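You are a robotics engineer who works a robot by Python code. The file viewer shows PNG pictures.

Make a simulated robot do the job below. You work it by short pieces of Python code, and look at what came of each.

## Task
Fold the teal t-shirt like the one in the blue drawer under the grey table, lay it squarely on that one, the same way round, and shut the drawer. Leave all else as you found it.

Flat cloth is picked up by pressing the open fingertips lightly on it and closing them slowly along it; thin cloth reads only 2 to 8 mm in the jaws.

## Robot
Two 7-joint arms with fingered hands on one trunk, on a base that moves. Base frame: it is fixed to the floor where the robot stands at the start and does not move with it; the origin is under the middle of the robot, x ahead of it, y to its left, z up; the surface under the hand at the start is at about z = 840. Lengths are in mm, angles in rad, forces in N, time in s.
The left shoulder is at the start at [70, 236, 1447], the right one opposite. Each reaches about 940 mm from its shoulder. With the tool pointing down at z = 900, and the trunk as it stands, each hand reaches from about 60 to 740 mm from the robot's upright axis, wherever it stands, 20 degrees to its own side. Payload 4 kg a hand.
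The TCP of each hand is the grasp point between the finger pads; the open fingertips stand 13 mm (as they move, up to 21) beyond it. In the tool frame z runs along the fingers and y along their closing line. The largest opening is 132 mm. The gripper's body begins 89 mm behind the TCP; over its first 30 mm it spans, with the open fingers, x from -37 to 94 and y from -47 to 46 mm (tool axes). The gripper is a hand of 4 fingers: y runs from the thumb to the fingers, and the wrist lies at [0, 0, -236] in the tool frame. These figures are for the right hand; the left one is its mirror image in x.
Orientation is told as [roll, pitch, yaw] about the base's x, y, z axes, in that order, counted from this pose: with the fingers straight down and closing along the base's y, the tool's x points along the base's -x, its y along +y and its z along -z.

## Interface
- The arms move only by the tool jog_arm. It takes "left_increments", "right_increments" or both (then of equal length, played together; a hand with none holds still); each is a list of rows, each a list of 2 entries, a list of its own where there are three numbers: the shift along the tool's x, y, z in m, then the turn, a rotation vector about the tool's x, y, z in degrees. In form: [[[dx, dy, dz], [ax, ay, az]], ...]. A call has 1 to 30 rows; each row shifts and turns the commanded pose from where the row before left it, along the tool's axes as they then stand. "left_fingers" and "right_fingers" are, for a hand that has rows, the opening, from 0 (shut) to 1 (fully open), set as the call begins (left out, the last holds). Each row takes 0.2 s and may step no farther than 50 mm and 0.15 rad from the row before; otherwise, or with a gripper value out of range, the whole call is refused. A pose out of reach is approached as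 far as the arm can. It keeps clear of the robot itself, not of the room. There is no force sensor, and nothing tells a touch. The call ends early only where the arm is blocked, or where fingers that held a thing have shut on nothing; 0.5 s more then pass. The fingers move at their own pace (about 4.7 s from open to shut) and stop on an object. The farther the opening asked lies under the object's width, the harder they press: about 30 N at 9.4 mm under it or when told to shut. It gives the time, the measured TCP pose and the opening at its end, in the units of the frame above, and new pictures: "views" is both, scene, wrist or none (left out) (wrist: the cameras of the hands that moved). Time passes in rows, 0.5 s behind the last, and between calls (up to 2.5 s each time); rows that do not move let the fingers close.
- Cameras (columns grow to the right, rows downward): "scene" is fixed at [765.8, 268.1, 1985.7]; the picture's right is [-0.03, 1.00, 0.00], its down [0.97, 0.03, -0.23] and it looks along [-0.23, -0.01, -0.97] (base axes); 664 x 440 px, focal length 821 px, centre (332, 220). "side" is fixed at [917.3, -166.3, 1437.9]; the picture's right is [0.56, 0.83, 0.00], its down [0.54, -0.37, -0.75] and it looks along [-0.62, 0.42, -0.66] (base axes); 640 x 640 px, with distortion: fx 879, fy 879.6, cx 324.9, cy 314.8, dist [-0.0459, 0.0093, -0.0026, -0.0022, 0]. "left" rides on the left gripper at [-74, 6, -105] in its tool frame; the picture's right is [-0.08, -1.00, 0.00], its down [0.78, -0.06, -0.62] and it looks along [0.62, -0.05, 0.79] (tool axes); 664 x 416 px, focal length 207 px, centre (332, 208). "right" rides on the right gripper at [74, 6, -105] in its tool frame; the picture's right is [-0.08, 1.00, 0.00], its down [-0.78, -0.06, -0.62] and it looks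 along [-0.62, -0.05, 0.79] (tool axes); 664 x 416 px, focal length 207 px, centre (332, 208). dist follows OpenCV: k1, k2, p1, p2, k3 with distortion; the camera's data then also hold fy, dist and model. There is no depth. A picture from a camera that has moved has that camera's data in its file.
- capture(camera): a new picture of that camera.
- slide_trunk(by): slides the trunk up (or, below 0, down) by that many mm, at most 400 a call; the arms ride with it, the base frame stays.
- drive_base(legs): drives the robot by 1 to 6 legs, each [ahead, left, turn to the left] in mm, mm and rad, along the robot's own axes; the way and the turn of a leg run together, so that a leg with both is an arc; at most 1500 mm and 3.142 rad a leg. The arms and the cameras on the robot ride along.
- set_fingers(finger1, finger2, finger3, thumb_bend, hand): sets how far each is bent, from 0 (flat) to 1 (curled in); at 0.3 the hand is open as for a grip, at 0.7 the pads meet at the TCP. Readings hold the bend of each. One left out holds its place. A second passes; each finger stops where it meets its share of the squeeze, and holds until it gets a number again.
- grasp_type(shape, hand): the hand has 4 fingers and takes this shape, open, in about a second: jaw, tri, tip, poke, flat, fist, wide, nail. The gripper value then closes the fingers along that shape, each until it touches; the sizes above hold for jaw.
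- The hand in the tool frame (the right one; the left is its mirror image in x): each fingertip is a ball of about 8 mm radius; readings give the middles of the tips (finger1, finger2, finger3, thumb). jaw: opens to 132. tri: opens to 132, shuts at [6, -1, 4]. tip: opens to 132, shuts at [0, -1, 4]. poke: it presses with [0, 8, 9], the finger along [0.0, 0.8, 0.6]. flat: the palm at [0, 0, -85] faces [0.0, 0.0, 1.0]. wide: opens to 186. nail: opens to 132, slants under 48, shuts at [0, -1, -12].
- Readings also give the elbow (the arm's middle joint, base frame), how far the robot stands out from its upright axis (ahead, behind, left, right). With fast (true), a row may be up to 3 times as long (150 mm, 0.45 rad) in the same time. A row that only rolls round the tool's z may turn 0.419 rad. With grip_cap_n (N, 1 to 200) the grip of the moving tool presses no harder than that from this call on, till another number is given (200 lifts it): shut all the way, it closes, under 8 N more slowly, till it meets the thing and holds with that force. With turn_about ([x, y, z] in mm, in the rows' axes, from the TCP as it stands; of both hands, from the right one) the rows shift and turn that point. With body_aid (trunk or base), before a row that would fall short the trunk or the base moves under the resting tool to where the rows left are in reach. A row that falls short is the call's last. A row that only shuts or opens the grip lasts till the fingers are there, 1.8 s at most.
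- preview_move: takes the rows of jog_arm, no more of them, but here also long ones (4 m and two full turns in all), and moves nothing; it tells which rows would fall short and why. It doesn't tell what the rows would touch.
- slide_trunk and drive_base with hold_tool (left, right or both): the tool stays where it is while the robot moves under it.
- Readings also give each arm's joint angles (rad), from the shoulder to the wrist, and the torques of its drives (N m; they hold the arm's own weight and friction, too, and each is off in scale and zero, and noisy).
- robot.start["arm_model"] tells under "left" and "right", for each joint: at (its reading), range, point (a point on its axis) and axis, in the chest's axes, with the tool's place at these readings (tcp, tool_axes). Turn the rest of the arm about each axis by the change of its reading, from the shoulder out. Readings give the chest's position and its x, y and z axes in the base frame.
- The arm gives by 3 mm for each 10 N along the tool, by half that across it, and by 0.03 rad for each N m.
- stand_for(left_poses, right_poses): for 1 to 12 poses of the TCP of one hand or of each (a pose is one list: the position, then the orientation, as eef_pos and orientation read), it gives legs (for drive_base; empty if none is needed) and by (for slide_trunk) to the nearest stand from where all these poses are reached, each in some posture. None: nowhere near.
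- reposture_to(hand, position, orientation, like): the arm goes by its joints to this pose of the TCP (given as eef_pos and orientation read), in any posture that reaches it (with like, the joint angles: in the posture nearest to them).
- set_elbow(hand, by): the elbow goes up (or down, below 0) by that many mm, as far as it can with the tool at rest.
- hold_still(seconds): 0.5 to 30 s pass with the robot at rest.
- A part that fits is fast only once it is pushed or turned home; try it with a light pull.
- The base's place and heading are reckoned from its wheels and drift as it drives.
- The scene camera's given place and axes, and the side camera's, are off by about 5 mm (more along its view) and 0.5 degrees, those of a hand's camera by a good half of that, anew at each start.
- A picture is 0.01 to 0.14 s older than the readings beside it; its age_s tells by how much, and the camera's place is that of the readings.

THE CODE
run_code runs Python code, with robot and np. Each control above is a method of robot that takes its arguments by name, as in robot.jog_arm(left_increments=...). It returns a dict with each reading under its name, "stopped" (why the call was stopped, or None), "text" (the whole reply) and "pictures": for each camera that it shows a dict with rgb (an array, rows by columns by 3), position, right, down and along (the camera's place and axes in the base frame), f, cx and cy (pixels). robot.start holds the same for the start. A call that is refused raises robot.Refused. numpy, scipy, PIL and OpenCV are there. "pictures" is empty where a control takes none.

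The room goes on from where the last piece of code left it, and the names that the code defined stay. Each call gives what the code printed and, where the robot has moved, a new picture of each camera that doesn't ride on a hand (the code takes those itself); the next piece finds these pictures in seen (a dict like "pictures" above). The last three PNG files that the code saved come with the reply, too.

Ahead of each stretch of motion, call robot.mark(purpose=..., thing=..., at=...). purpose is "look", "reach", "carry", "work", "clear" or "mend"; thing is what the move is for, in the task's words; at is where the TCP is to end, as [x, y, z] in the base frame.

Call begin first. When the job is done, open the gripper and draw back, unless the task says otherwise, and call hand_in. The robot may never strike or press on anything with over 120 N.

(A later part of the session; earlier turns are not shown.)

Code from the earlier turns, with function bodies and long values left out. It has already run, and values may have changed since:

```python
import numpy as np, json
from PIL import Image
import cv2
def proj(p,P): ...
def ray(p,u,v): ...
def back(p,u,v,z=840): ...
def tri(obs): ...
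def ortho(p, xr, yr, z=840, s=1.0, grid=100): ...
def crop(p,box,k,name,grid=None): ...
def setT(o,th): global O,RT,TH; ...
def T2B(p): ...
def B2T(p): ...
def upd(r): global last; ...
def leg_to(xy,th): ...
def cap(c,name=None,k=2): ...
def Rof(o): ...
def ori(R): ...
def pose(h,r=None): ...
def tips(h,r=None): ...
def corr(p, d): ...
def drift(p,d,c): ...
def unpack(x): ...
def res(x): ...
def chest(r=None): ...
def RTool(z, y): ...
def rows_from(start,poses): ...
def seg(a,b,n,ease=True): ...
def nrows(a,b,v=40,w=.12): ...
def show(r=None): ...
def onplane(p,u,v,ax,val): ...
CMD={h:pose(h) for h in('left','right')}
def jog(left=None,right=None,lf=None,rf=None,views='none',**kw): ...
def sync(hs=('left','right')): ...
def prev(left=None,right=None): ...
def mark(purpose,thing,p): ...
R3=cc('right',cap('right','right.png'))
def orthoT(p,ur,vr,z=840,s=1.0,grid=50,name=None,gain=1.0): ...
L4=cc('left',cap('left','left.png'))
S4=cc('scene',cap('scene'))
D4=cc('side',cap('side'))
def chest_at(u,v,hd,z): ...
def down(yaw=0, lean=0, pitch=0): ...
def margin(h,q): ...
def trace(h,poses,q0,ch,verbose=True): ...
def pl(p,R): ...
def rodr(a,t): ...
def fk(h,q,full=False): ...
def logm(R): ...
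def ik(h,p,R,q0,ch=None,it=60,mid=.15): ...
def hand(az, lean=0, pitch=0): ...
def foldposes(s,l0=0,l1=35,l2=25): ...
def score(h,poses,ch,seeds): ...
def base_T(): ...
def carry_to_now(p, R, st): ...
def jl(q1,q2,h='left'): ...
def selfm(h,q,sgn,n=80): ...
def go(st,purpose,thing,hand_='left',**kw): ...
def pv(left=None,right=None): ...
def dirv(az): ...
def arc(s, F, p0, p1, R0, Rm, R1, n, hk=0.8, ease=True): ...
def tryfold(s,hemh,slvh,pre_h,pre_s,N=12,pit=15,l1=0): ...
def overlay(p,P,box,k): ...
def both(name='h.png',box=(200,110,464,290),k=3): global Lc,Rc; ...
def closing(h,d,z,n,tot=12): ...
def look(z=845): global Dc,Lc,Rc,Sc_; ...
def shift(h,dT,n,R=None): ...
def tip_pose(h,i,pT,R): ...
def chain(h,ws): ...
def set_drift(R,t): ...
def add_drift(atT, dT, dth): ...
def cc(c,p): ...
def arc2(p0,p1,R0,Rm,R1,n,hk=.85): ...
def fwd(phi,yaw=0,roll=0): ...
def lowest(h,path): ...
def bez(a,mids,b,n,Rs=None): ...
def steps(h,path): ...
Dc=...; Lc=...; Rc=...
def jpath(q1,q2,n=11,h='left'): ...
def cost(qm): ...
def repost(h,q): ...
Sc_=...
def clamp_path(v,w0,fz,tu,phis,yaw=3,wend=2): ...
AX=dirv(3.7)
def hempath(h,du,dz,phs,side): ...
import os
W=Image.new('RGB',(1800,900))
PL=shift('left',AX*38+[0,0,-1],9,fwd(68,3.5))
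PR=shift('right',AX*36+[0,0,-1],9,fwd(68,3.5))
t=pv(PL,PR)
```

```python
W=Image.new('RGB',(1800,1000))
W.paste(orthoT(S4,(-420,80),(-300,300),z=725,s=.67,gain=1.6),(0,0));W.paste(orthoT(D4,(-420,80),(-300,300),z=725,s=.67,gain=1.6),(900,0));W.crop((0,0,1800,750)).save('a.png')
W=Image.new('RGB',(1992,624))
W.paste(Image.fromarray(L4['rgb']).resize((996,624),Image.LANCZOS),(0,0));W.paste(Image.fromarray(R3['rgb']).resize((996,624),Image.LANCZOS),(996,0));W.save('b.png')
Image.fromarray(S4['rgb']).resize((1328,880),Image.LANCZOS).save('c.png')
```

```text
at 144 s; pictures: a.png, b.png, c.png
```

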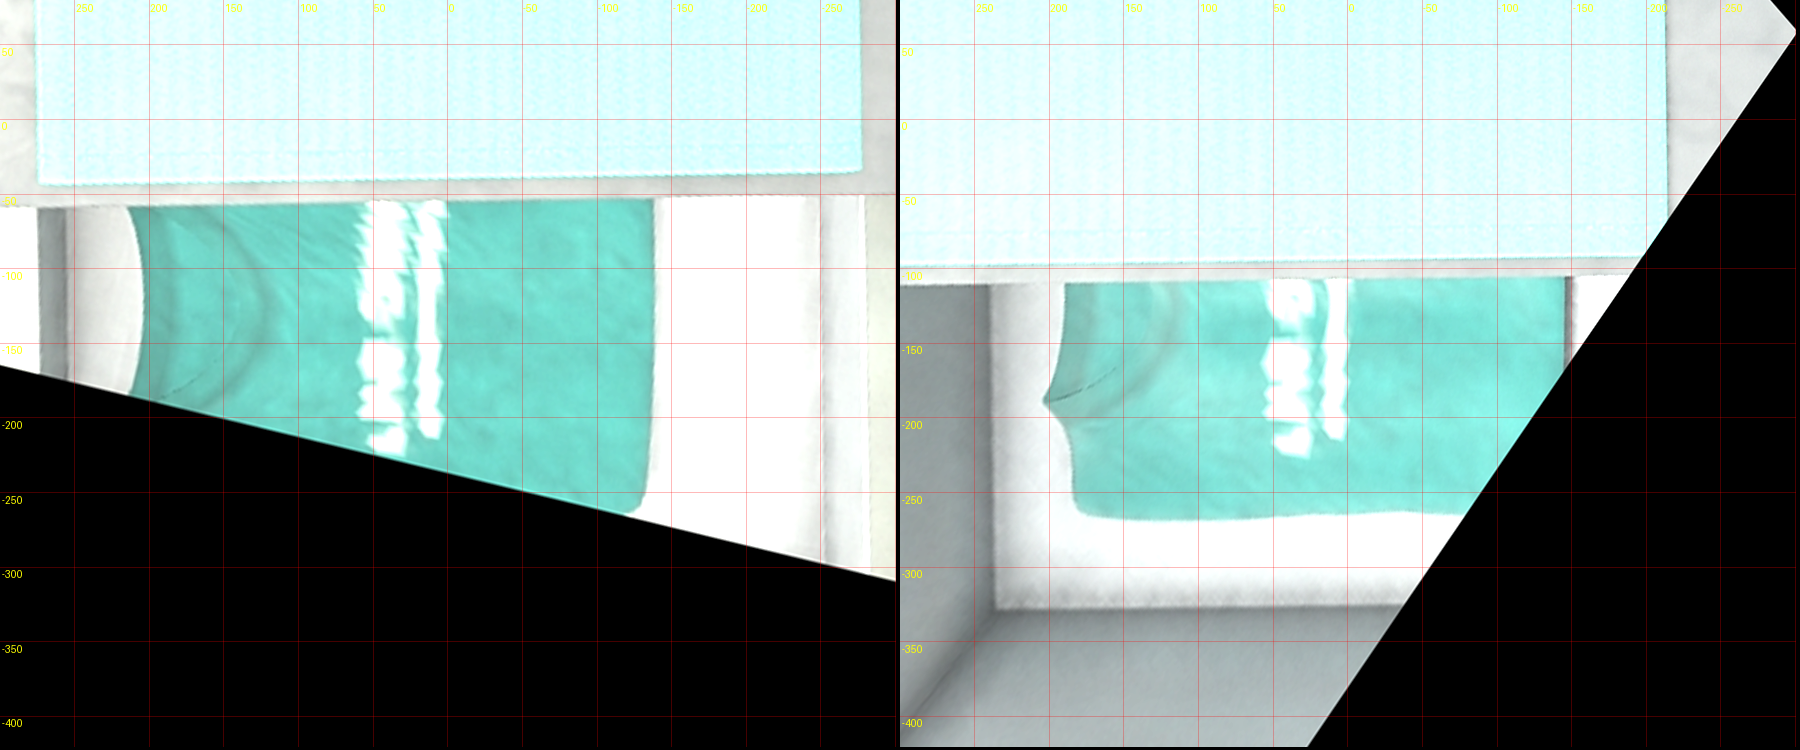

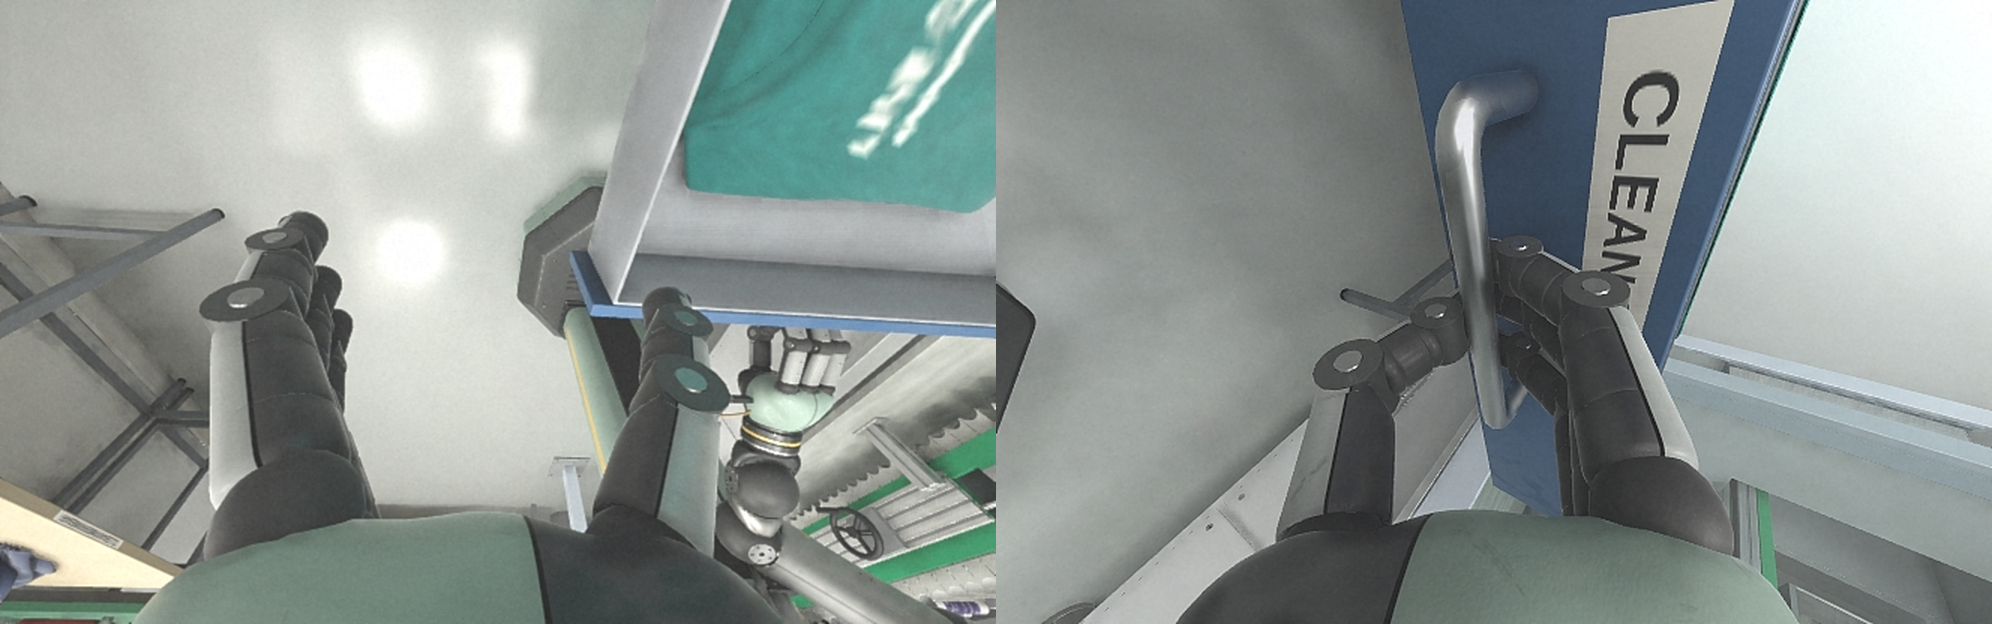

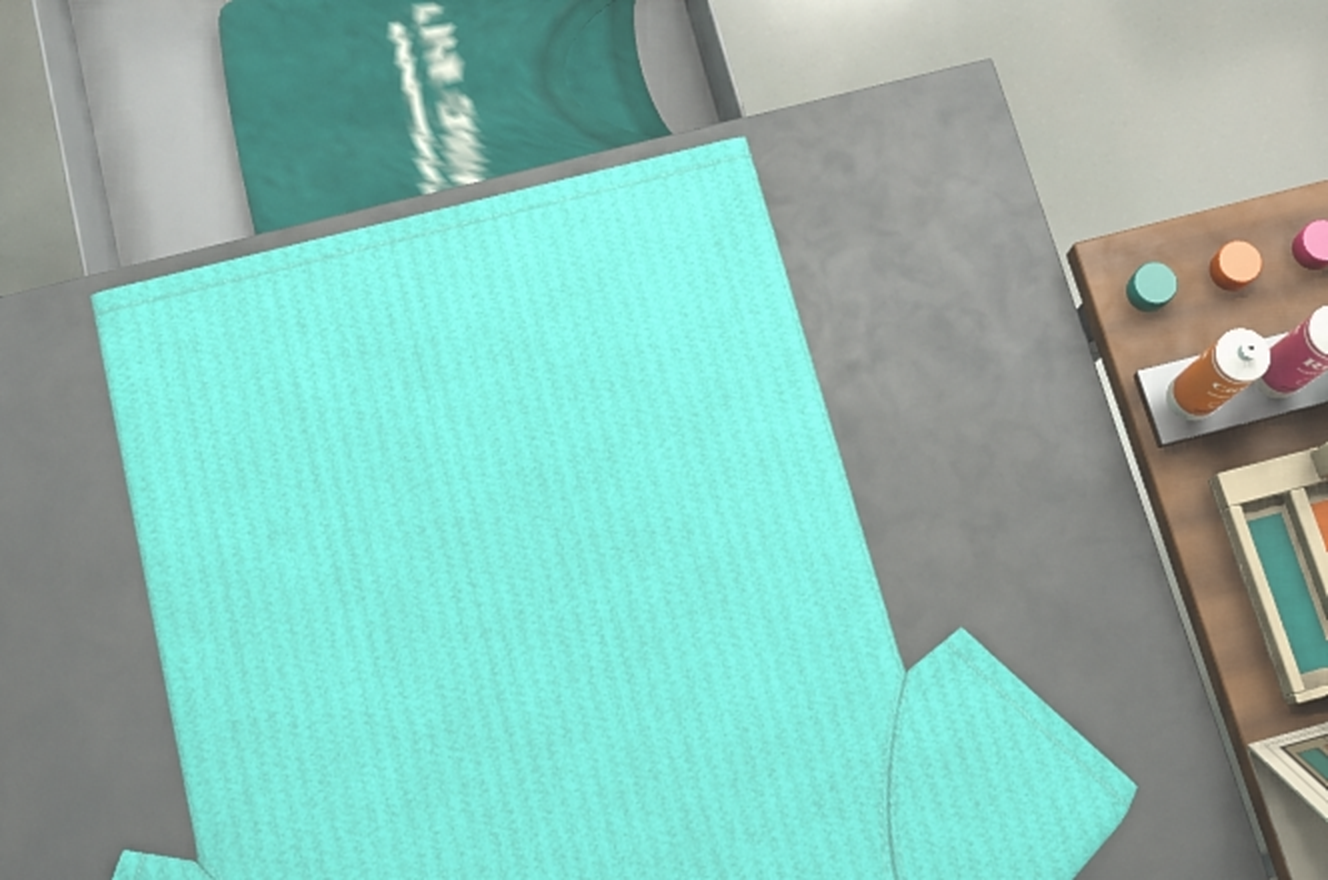

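```python
PL=bez(CMD['left'],[(620,104,965),(420,92,975)],(T2B([372,86,893]),fwd(89,3.5)),13)
PR=bez(CMD['right'],[(638,-131,965),(440,-142,975)],(T2B([394,-141,893]),fwd(89,3.5)),13)
print(steps('left',PL),steps('right',PR));t=pv(PL,PR);print(t)
if 'every row' in t:
    mark('reach','teal t-shirt (fold edge)',PL[-1][0])
    jog(PL[:5],PR[:5],lf=.25,rf=.25);look(855);La,Ra=Lc,Rc
    import shutil;shutil.copy('o.png','a.png')
    jog(PL[5:],PR[5:]);show();look(850)
```

```text
(np.float64(26.8), np.float64(0.032)) (np.float64(26.5), np.float64(0.032))
every row is in reach
left err(T) [-1.1 -0.4  2.4] rot [ 0.002 -0.004 -0.002]
right err(T) [-0.8 -0.3  0.9] rot [ 0.    -0.004  0.003]
left err(T) [-0.6  0.1  1.7] rot [ 0.002  0.001 -0.003]
right err(T) [-0.7  0.2  1.1] rot [-0.004 -0.001 -0.   ]
t 148.2 stopped None base [190.4, 10.2, 0.313] chest [194.4, 11.1, 1420.8]
left T [371.4  86.1 894.7] z [ 0.017  0.003 -1.   ] y [0.998 0.058 0.017] w 32.4 q [0.265, 0.033, -0.538, 1.543, 0.733, -1.796, -0.18] elb [  42.  200. 1093.]
right T [ 393.3 -140.8  894.1] z [ 0.018 -0.003 -1.   ] y [0.998 0.061 0.018] w 32.8 q [0.284, 0.026, -0.483, 1.506, 0.728, -1.785, -0.279] elb [  65. -260. 1095.]
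at 148 s; pictures: scene, side, a.png, h.png, o.png
```

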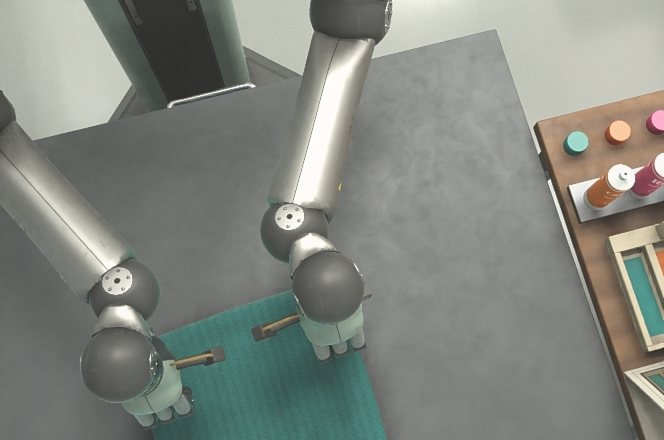

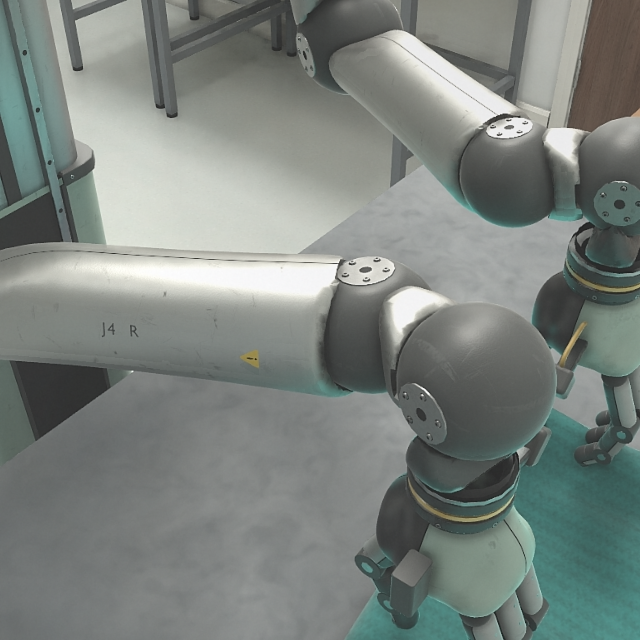

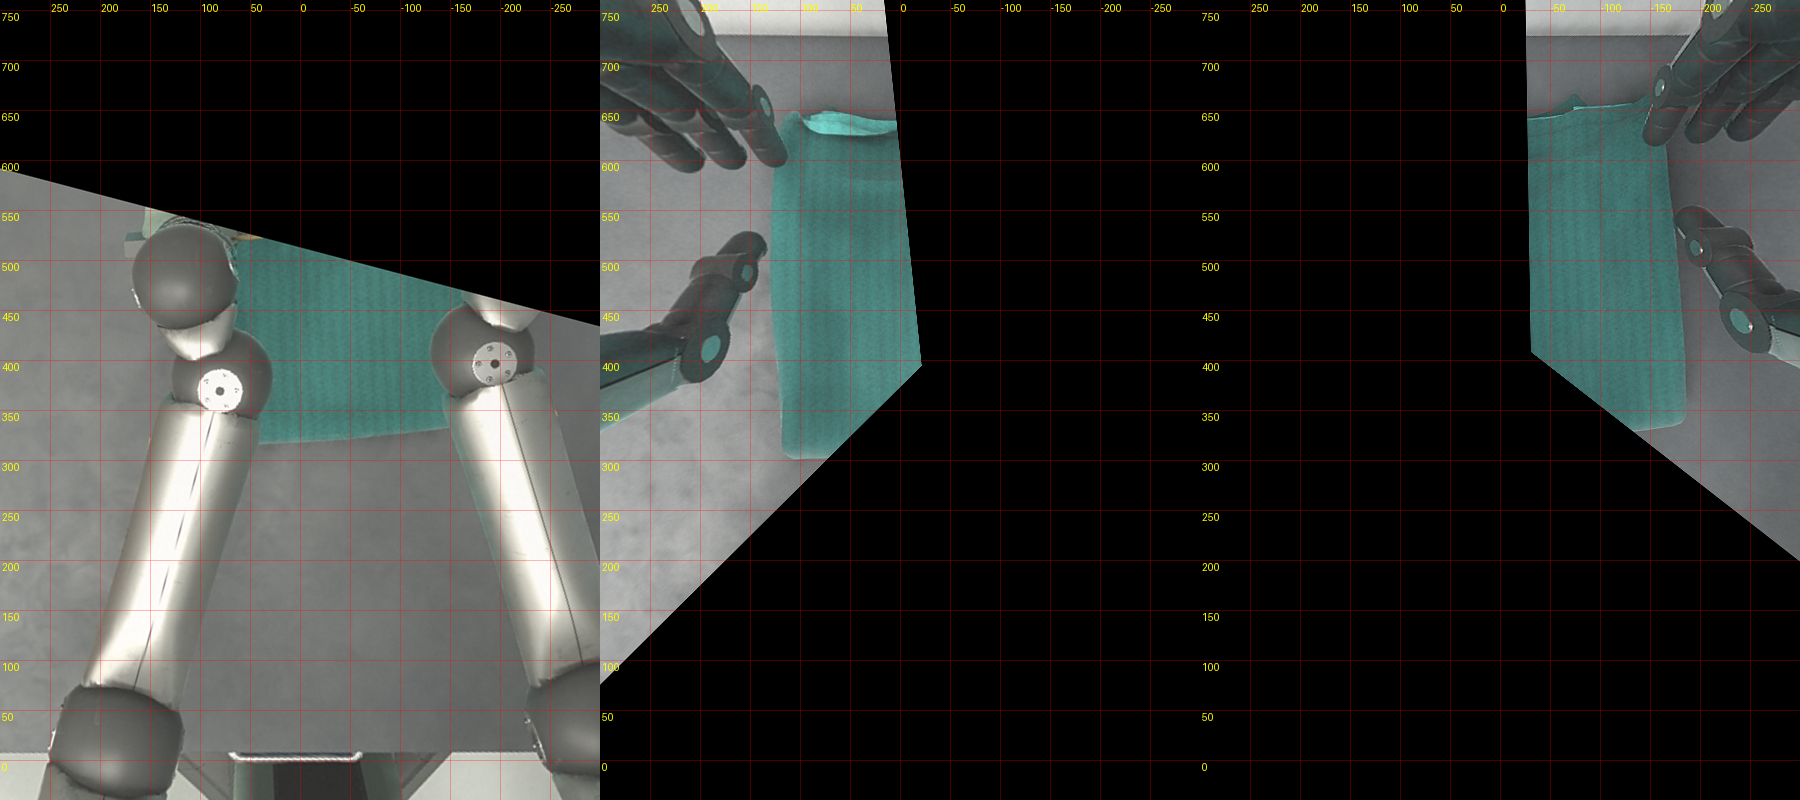

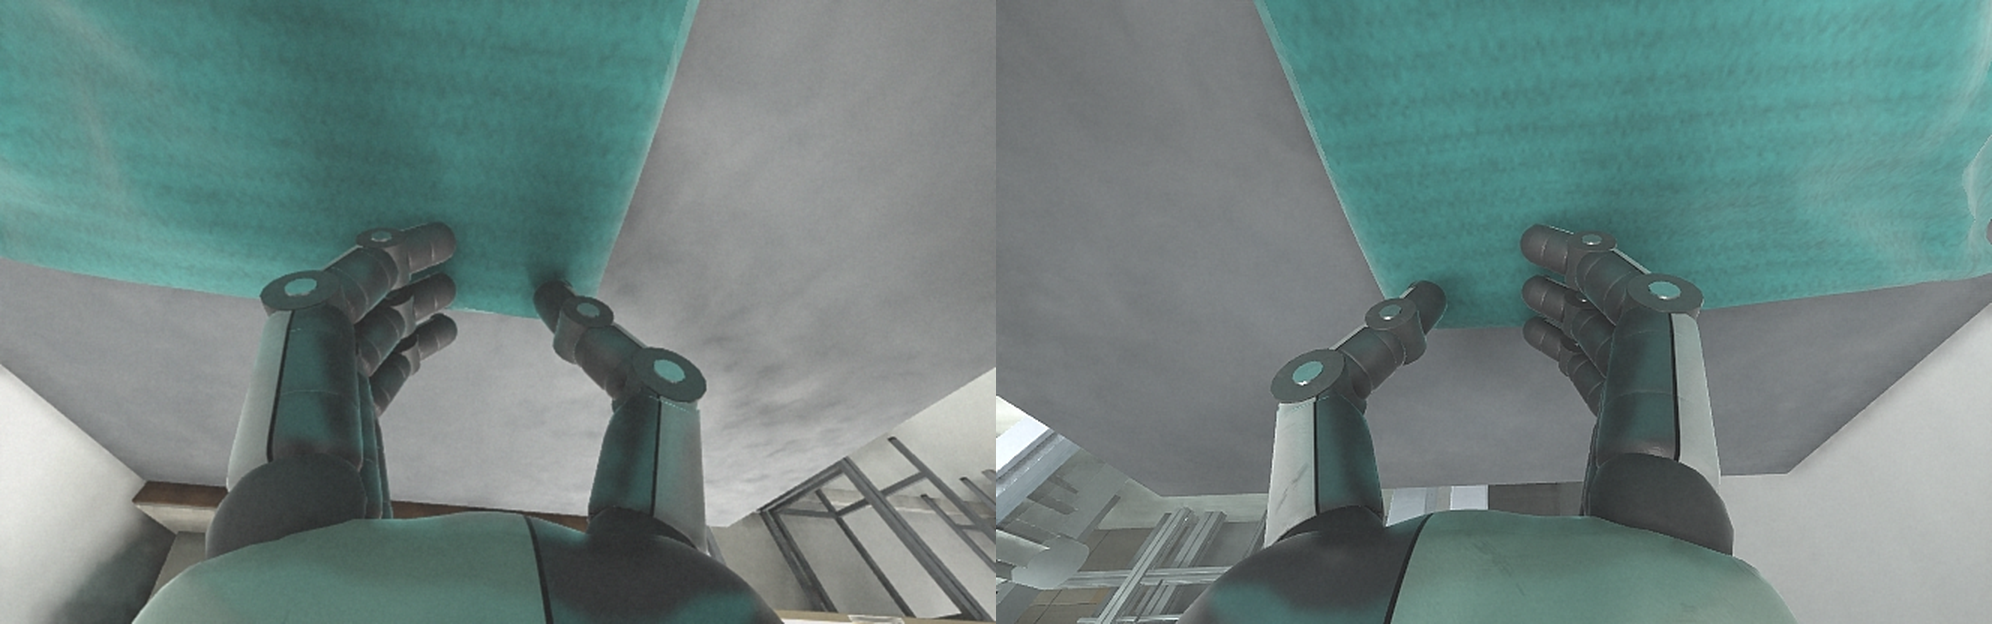

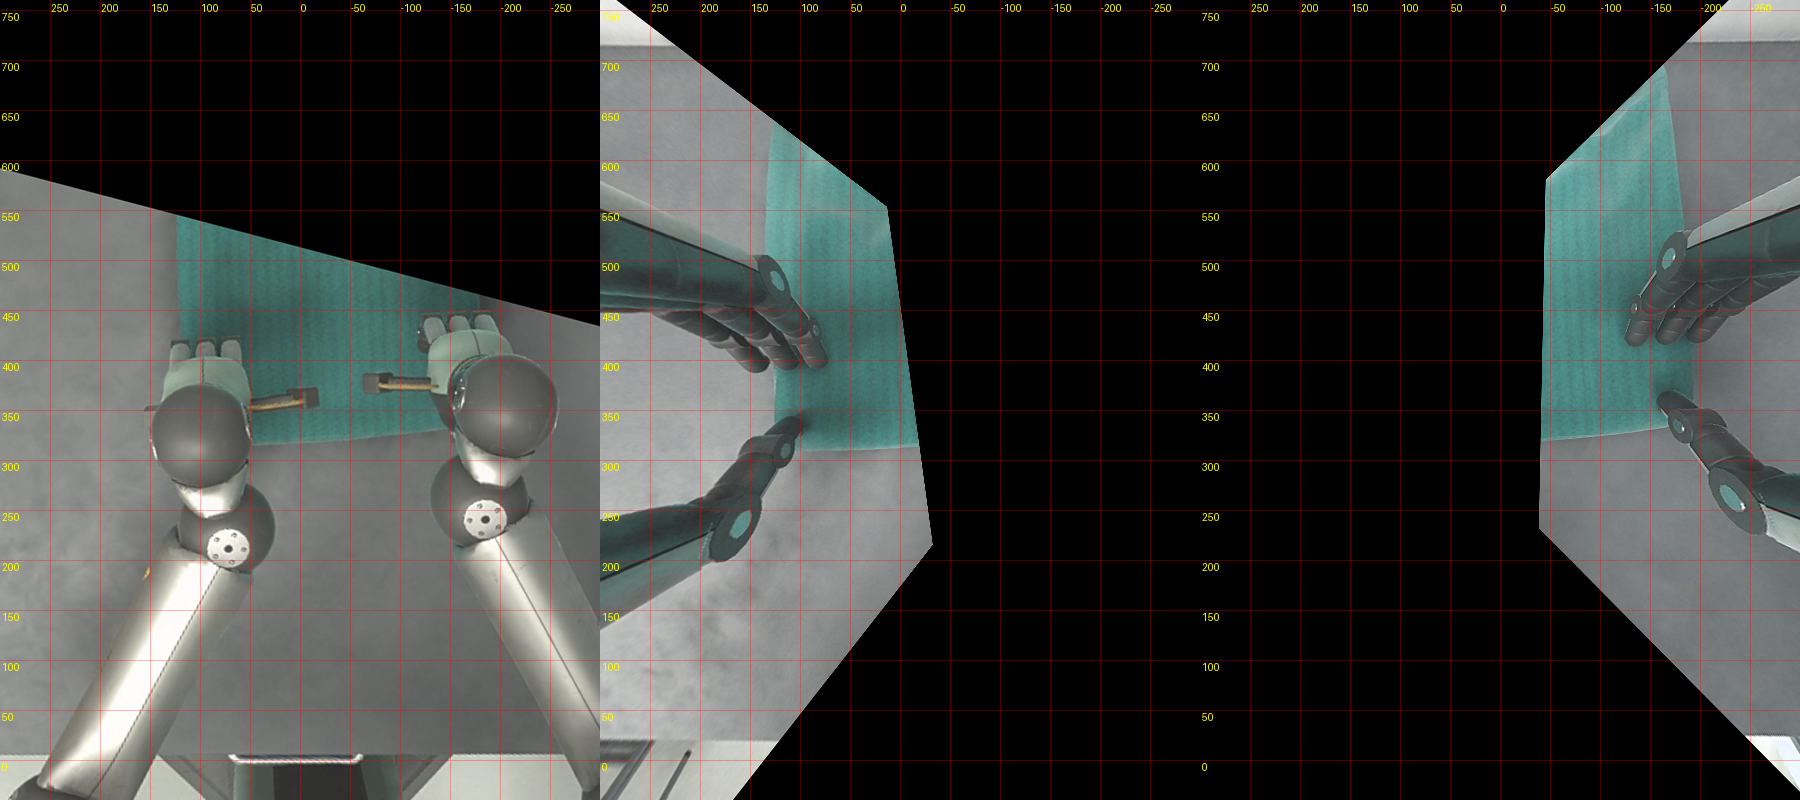

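```python
from scipy.ndimage import gaussian_filter
def patch(p,uc,vc,z,r=22,s=1.):
    U,V=np.meshgrid(np.arange(uc-r,uc+r,s),np.arange(vc-r,vc+r,s),indexing='ij')
    uv,zz=proj(p,T2B(np.stack([U,V,np.full_like(U,z,dtype=float)],-1)))
    if uv[...,0].min()<0 or uv[...,0].max()>p['rgb'].shape[1] or uv[...,1].min()<0 or uv[...,1].max()>p['rgb'].shape[0]:return None
    g=cv2.remap(p['rgb'][...,1].astype(np.float32),uv[...,0].astype(np.float32),uv[...,1].astype(np.float32),cv2.INTER_CUBIC)
    return gaussian_filter(g,1.)-gaussian_filter(g,5)
def sweep(a,b,uc,vc,zs=np.arange(835,885,1.),r=22):
    out=[]
    for z in zs:
        A=patch(a,uc,vc,z,r);best=-1
        for dv in(-2,-1,0,1,2):
            B=patch(b,uc,vc+dv,z,r)
            if A is None or B is None:continue
            best=max(best,float((A*B).sum()/np.sqrt((A*A).sum()*(B*B).sum())))
        out.append(best)
    i=np.argmax(out);return zs[i],round(out[i],2),round(float(np.median(out)),2)
for u_,v_ in((360,60),(380,40),(400,40),(430,35),(460,35),(500,45),(360,170),(250,150)):print('L',u_,v_,sweep(La,Lc,u_,v_))
for u_,v_ in((385,-120),(400,-95),(430,-90),(460,-85),(500,-85),(390,-160)):print('R',u_,v_,sweep(Ra,Rc,u_,v_))
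print(B2T(tips('left')),B2T(tips('right')))
```

```text
L 360 60 (np.float64(839.0), 0.5, -1.0)
L 380 40 (np.float64(839.0), 0.63, -1.0)
L 400 40 (np.float64(865.0), 0.7, 0.46)
L 430 35 (np.float64(865.0), 0.67, 0.52)
L 460 35 (np.float64(867.0), 0.69, 0.44)
L 500 45 (np.float64(865.0), 0.6, 0.47)
L 360 170 (np.float64(845.0), 0.45, -0.02)
L 250 150 (np.float64(835.0), -1, -1.0)
R 385 -120 (np.float64(858.0), 0.69, 0.36)
R 400 -95 (np.float64(856.0), 0.88, -0.25)
R 430 -90 (np.float64(859.0), 0.79, 0.59)
R 460 -85 (np.float64(861.0), 0.76, 0.61)
R 500 -85 (np.float64(866.0), 0.74, 0.65)
R 390 -160 (np.float64(867.0), 0.22, 0.17)
[[397.912  64.373 888.781]
 [395.966  87.499 889.217]
 [394.234 110.134 890.556]
 [345.194  85.059 890.454]] [[ 415.34  -116.68   889.231]
 [ 416.329 -139.562  889.515]
 [ 418.629 -162.564  889.724]
 [ 368.01  -142.503  889.544]]
at 148 s; pictures: none, as the robot has not moved
```

```python
L0c,R0c_,S0c=Lc,Rc,Sc_
def path_(h,rows):
    p,R=CMD[h];p=B2T(p);return [(T2B([p[0]+a*AX[0],p[1]+a*AX[1],z]),R) for a,z in rows]
PL=path_('left',[(0,881),(0,872),(-3,869),(-9,868),(-15,867.5),(-21,867),(-26,867)])
PR=path_('right',[(0,881),(0,872),(-4,869),(-11,868),(-19,867.5),(-27,867),(-33,867)])
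mark('work','teal t-shirt (ease the upper half back)',PL[-1][0])
jog(PL,PR);show();look(852)
```

```text
left err(T) [-0.8 -0.   1.3] rot [ 0.002 -0.001 -0.004]
right err(T) [-0.5 -0.   1.4] rot [-0.004 -0.001 -0.   ]
t 150.1 stopped None base [190.4, 10.2, 0.313] chest [193.9, 10.9, 1421.0]
left T [345.2  84.3 868.3] z [ 0.019  0.003 -1.   ] y [0.998 0.057 0.019] w 32.8 q [0.183, 0.031, -0.538, 1.566, 0.74, -1.733, -0.183] elb [  15.  198. 1084.]
right T [ 360.6 -143.2  868.4] z [ 0.018 -0.003 -1.   ] y [0.998 0.061 0.018] w 32.8 q [0.188, 0.037, -0.49, 1.559, 0.738, -1.731, -0.278] elb [  33. -266. 1085.]
at 150 s; pictures: scene, side, h.png, o.png
```

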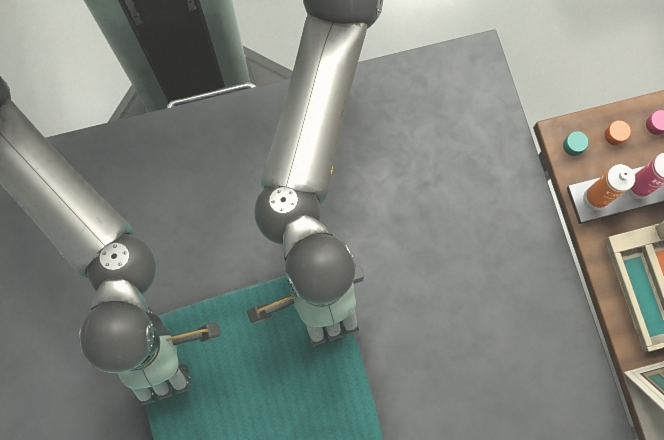

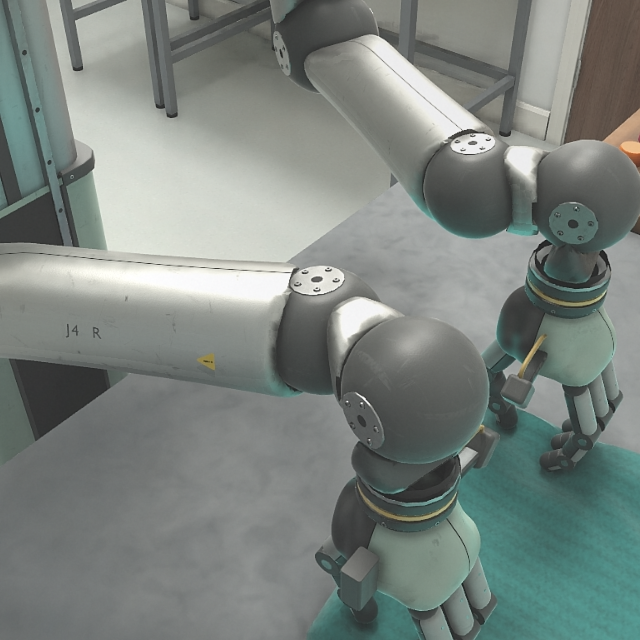

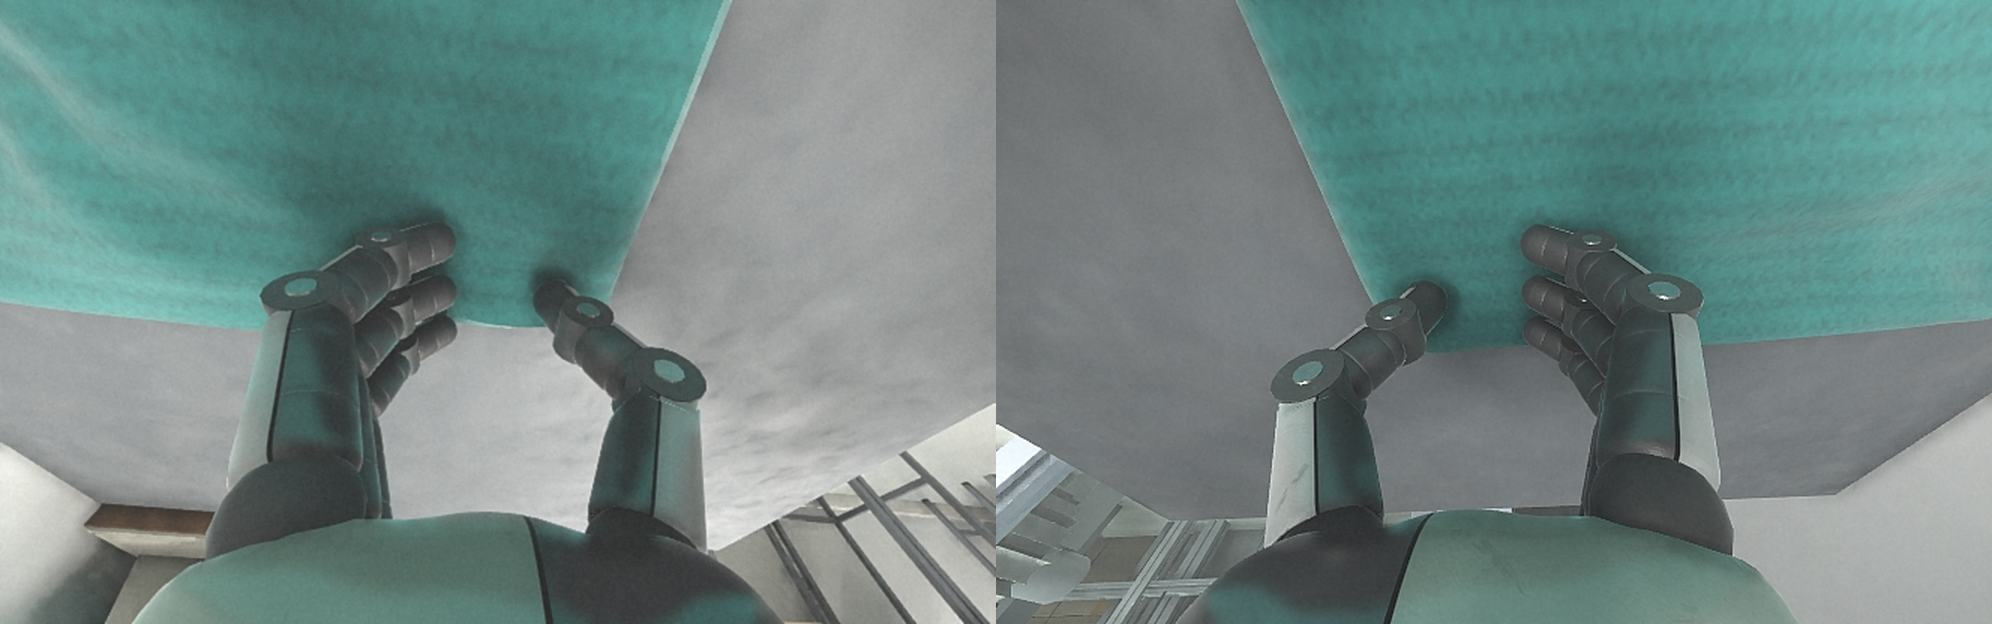

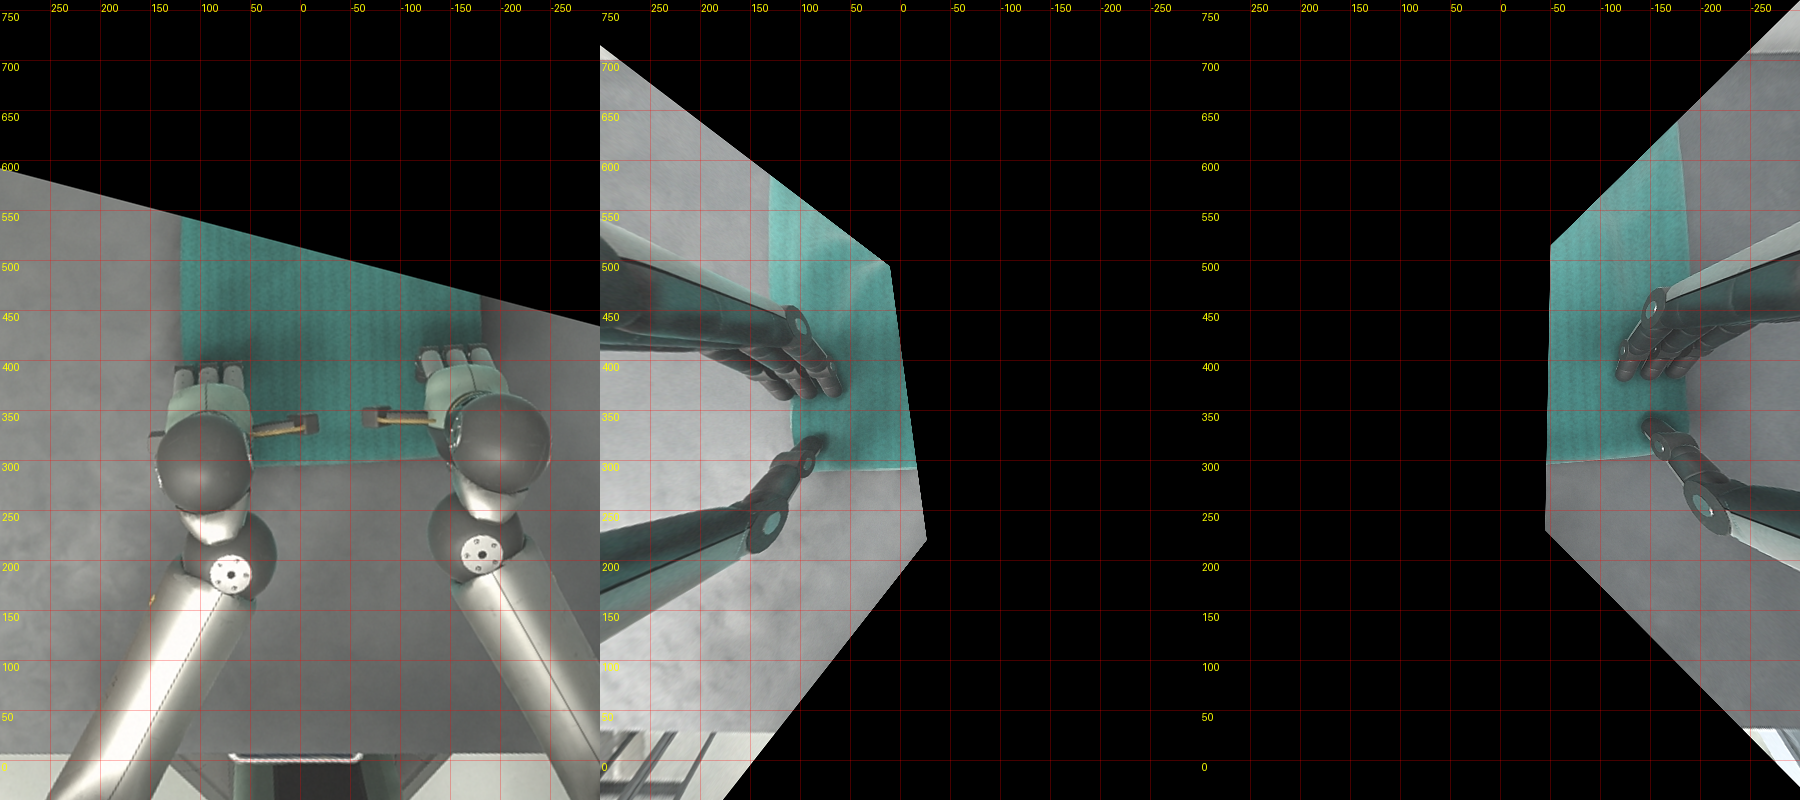

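```python
def shiftT(a,b,uc,vc,z=862,r=25,dus=range(-40,6),dvs=range(-8,9)):
    A=patch(a,uc,vc,z,r);res=[]
    for du in dus:
        for dv in dvs:
            B=patch(b,uc+du,vc+dv,z,r)
            if A is None or B is None:continue
            res.append((float((A*B).sum()/np.sqrt((A*A).sum()*(B*B).sum())),du,dv))
    return sorted(res)[::-1][:3]
for c in((450,30),(470,80),(420,-20),(420,-70),(450,-60)):print(c,shiftT(S0c,Sc_,*c))
for c in((450,45),(480,50)):print('L',c,shiftT(L0c,Lc,*c))
for c in((440,-85),(490,-90)):print('R',c,shiftT(R0c_,Rc,*c))
```

```text
(450, 30) [(0.8051174879074097, -25, -3), (0.7660338282585144, -25, -2), (0.7554320693016052, -26, -3)]
(470, 80) [(0.8523142337799072, -26, -3), (0.8295343518257141, -27, -3), (0.7963536381721497, -26, -2)]
(420, -20) [(0.9055895209312439, -25, -2), (0.8859329223632812, -26, -2), (0.815668523311615, -24, -2)]
(420, -70) [(0.8791385293006897, -27, -2), (0.8725234866142273, -26, -2), (0.7898187041282654, -28, -2)]
(450, -60) [(0.8872376084327698, -26, -2), (0.8842461705207825, -26, -3), (0.8501951098442078, -27, -2)]
L (450, 45) [(0.7095333933830261, -24, -3), (0.680077314376831, -23, -3), (0.6759975552558899, -25, -3)]
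L (480, 50) [(0.7235507965087891, -24, -3), (0.7176841497421265, -25, -3), (0.702347993850708, -25, -4)]
R (440, -85) [(0.7051369547843933, -2, -2), (0.7006586194038391, -3, -2), (0.6947624683380127, -9, -2)]
R (490, -90) [(0.8289076685905457, -27, -3), (0.8259512186050415, -27, -4), (0.8043772578239441, -26, -4)]
at 150 s; pictures: none, as the robot has not moved
```

```python
def st_for(pT,pT2,dth):
    u,v,hd=base_T();c,s=np.cos(dth),np.sin(dth);d=np.array([u-pT[0],v-pT[1]])
    return (pT2[0]+c*d[0]-s*d[1],pT2[1]+s*d[0]+c*d[1],hd+dth)
st=st_for((298,-35),(118,-30),-0.038);print(st)
go(st,'carry','teal t-shirt (slide the bundle to the table edge)');look(852)
```

```text
(np.float64(-316.94570283988077), np.float64(-15.44749700140958), np.float64(-0.002999999999999968))
[-179.40437927162458, 24.409232537736596, -0.03799999999999998]
t 155.6 stopped None base [9.4, -23.3, 0.275] chest [11.8, -20.1, 1421.0]
left T [167.3  84.5 868.7] z [ 0.019  0.    -1.   ] y [1.    0.015 0.019] w 32.0 q [0.185, 0.031, -0.536, 1.564, 0.738, -1.733, -0.183] elb [-157.  212. 1084.]
right T [ 172.8 -143.3  868.2] z [ 0.017 -0.004 -1.   ] y [1.    0.02  0.017] w 33.2 q [0.188, 0.037, -0.489, 1.555, 0.737, -1.731, -0.278] elb [-158. -252. 1085.]
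(np.float64(-320.42880401506756), np.float64(-19.523400012135617), np.float64(-0.002999999999999947))
at 156 s; pictures: scene, side, h.png, o.png
```

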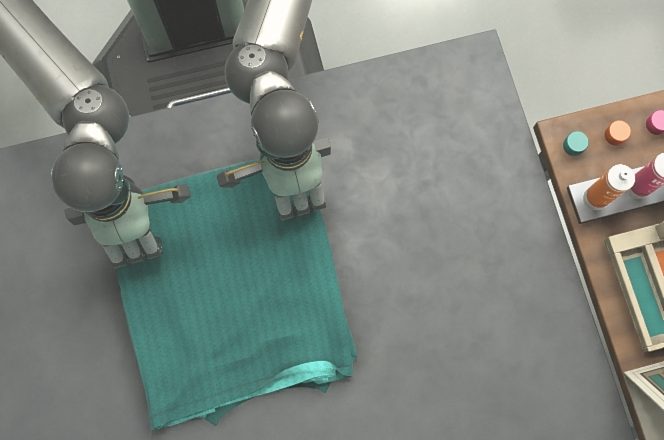

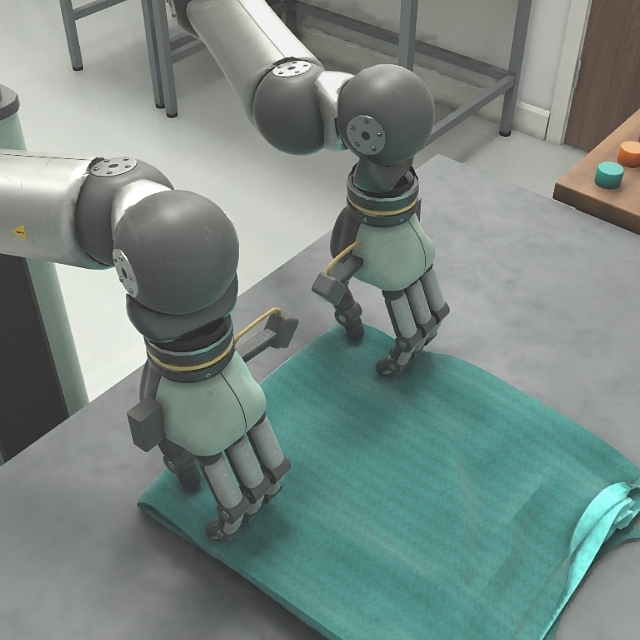

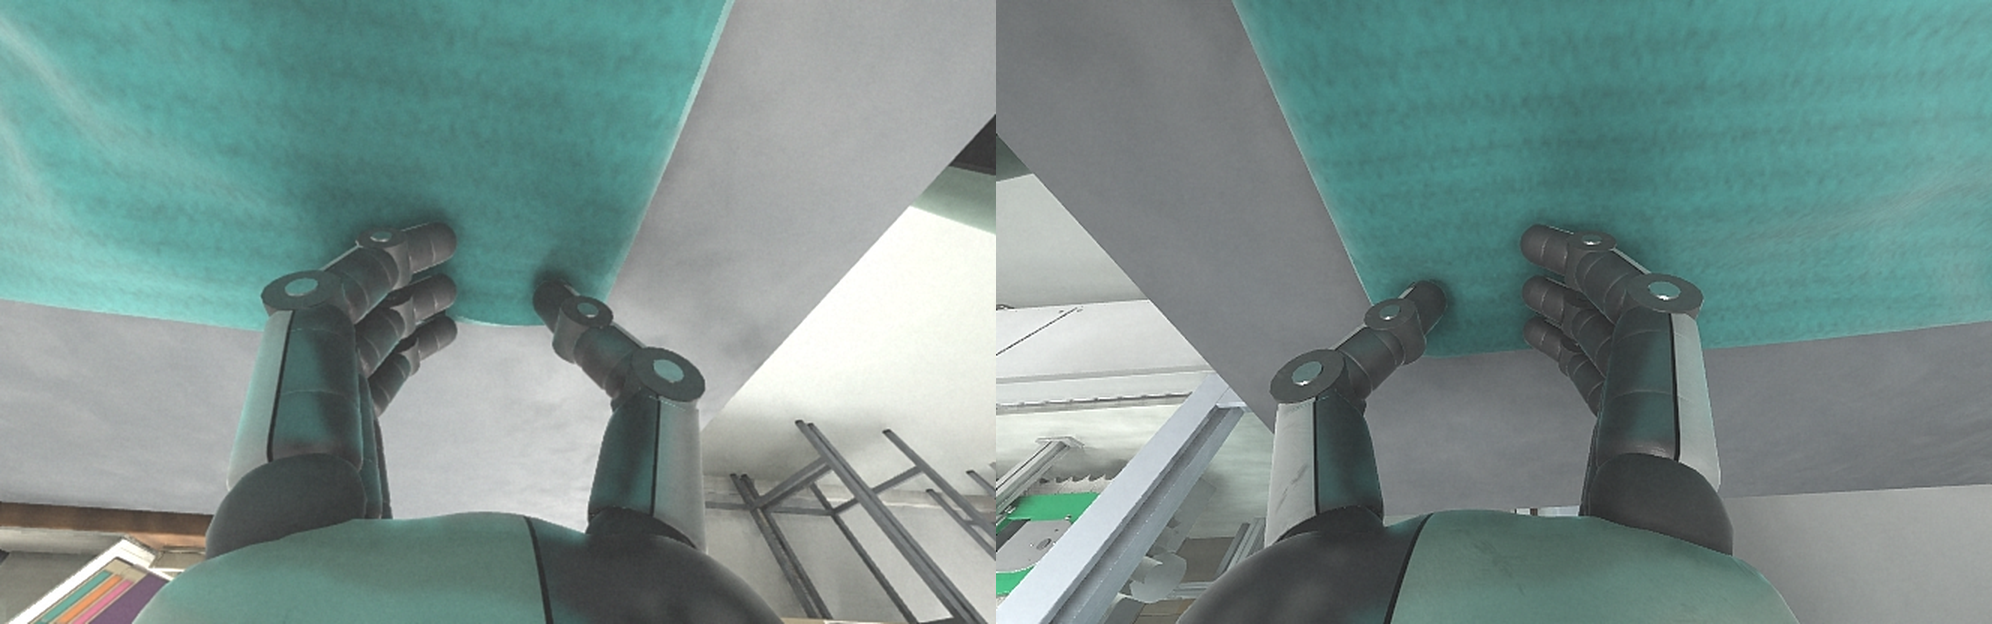

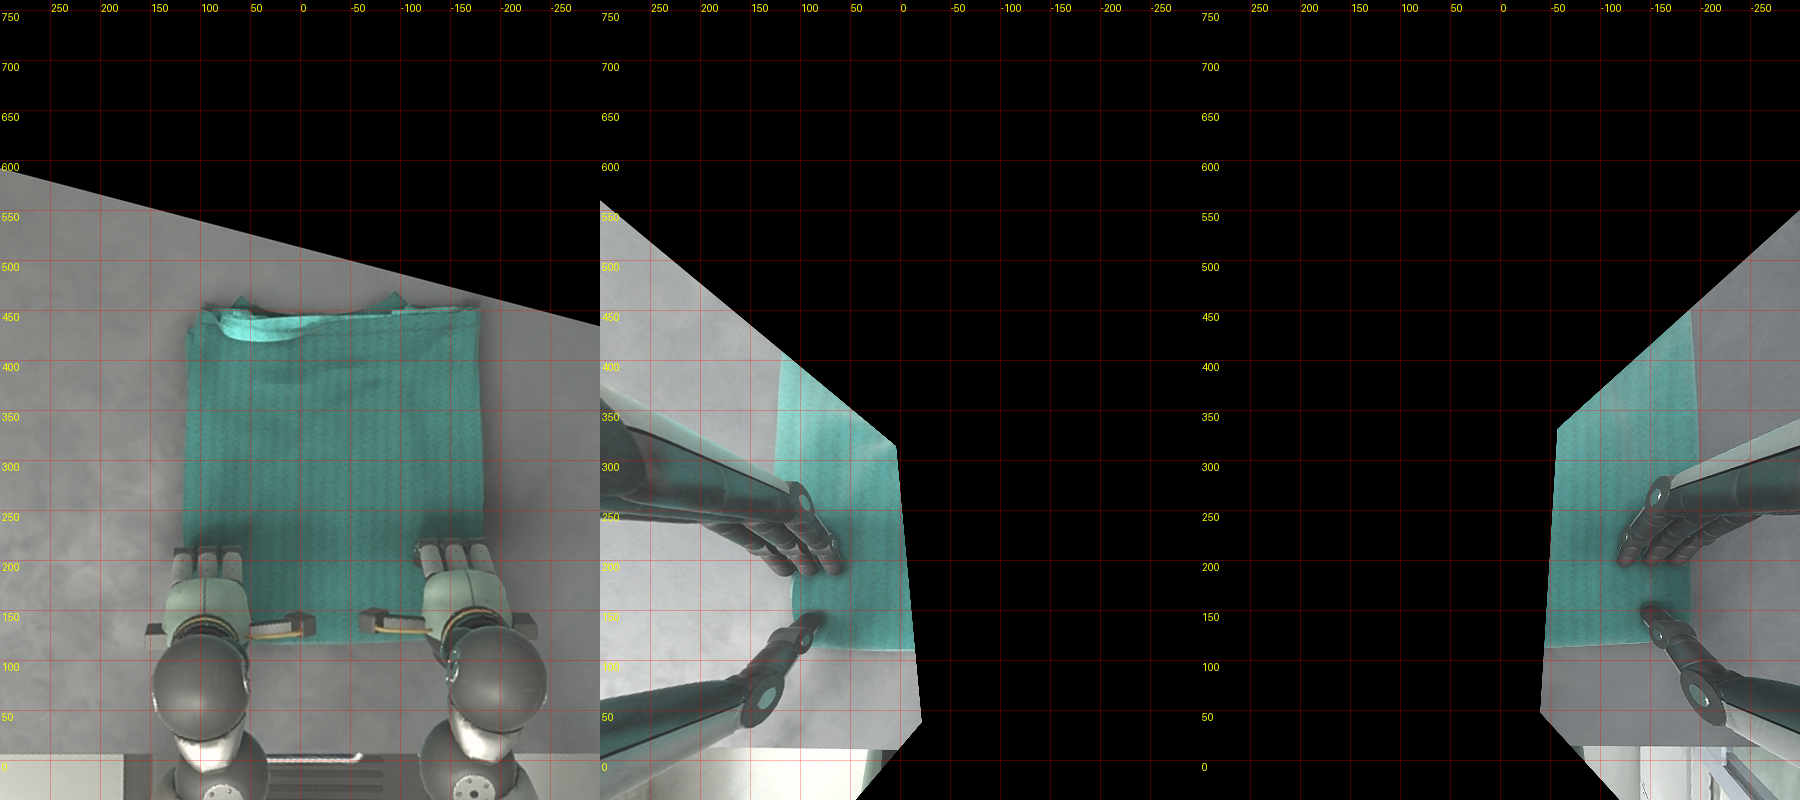

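```python
W=Image.new('RGB',(1900,950))
W.paste(orthoT(Sc_,(-20,500),(-290,230),z=850,s=.55,gain=1.3),(0,0));W.paste(orthoT(Dc,(-20,500),(-290,230),z=850,s=.55,gain=1.3),(950,0));W.save('o.png')
crop(Dc,(400,380,640,640),4,'h.png')
```

```text
at 156 s; pictures: o.png, h.png
```

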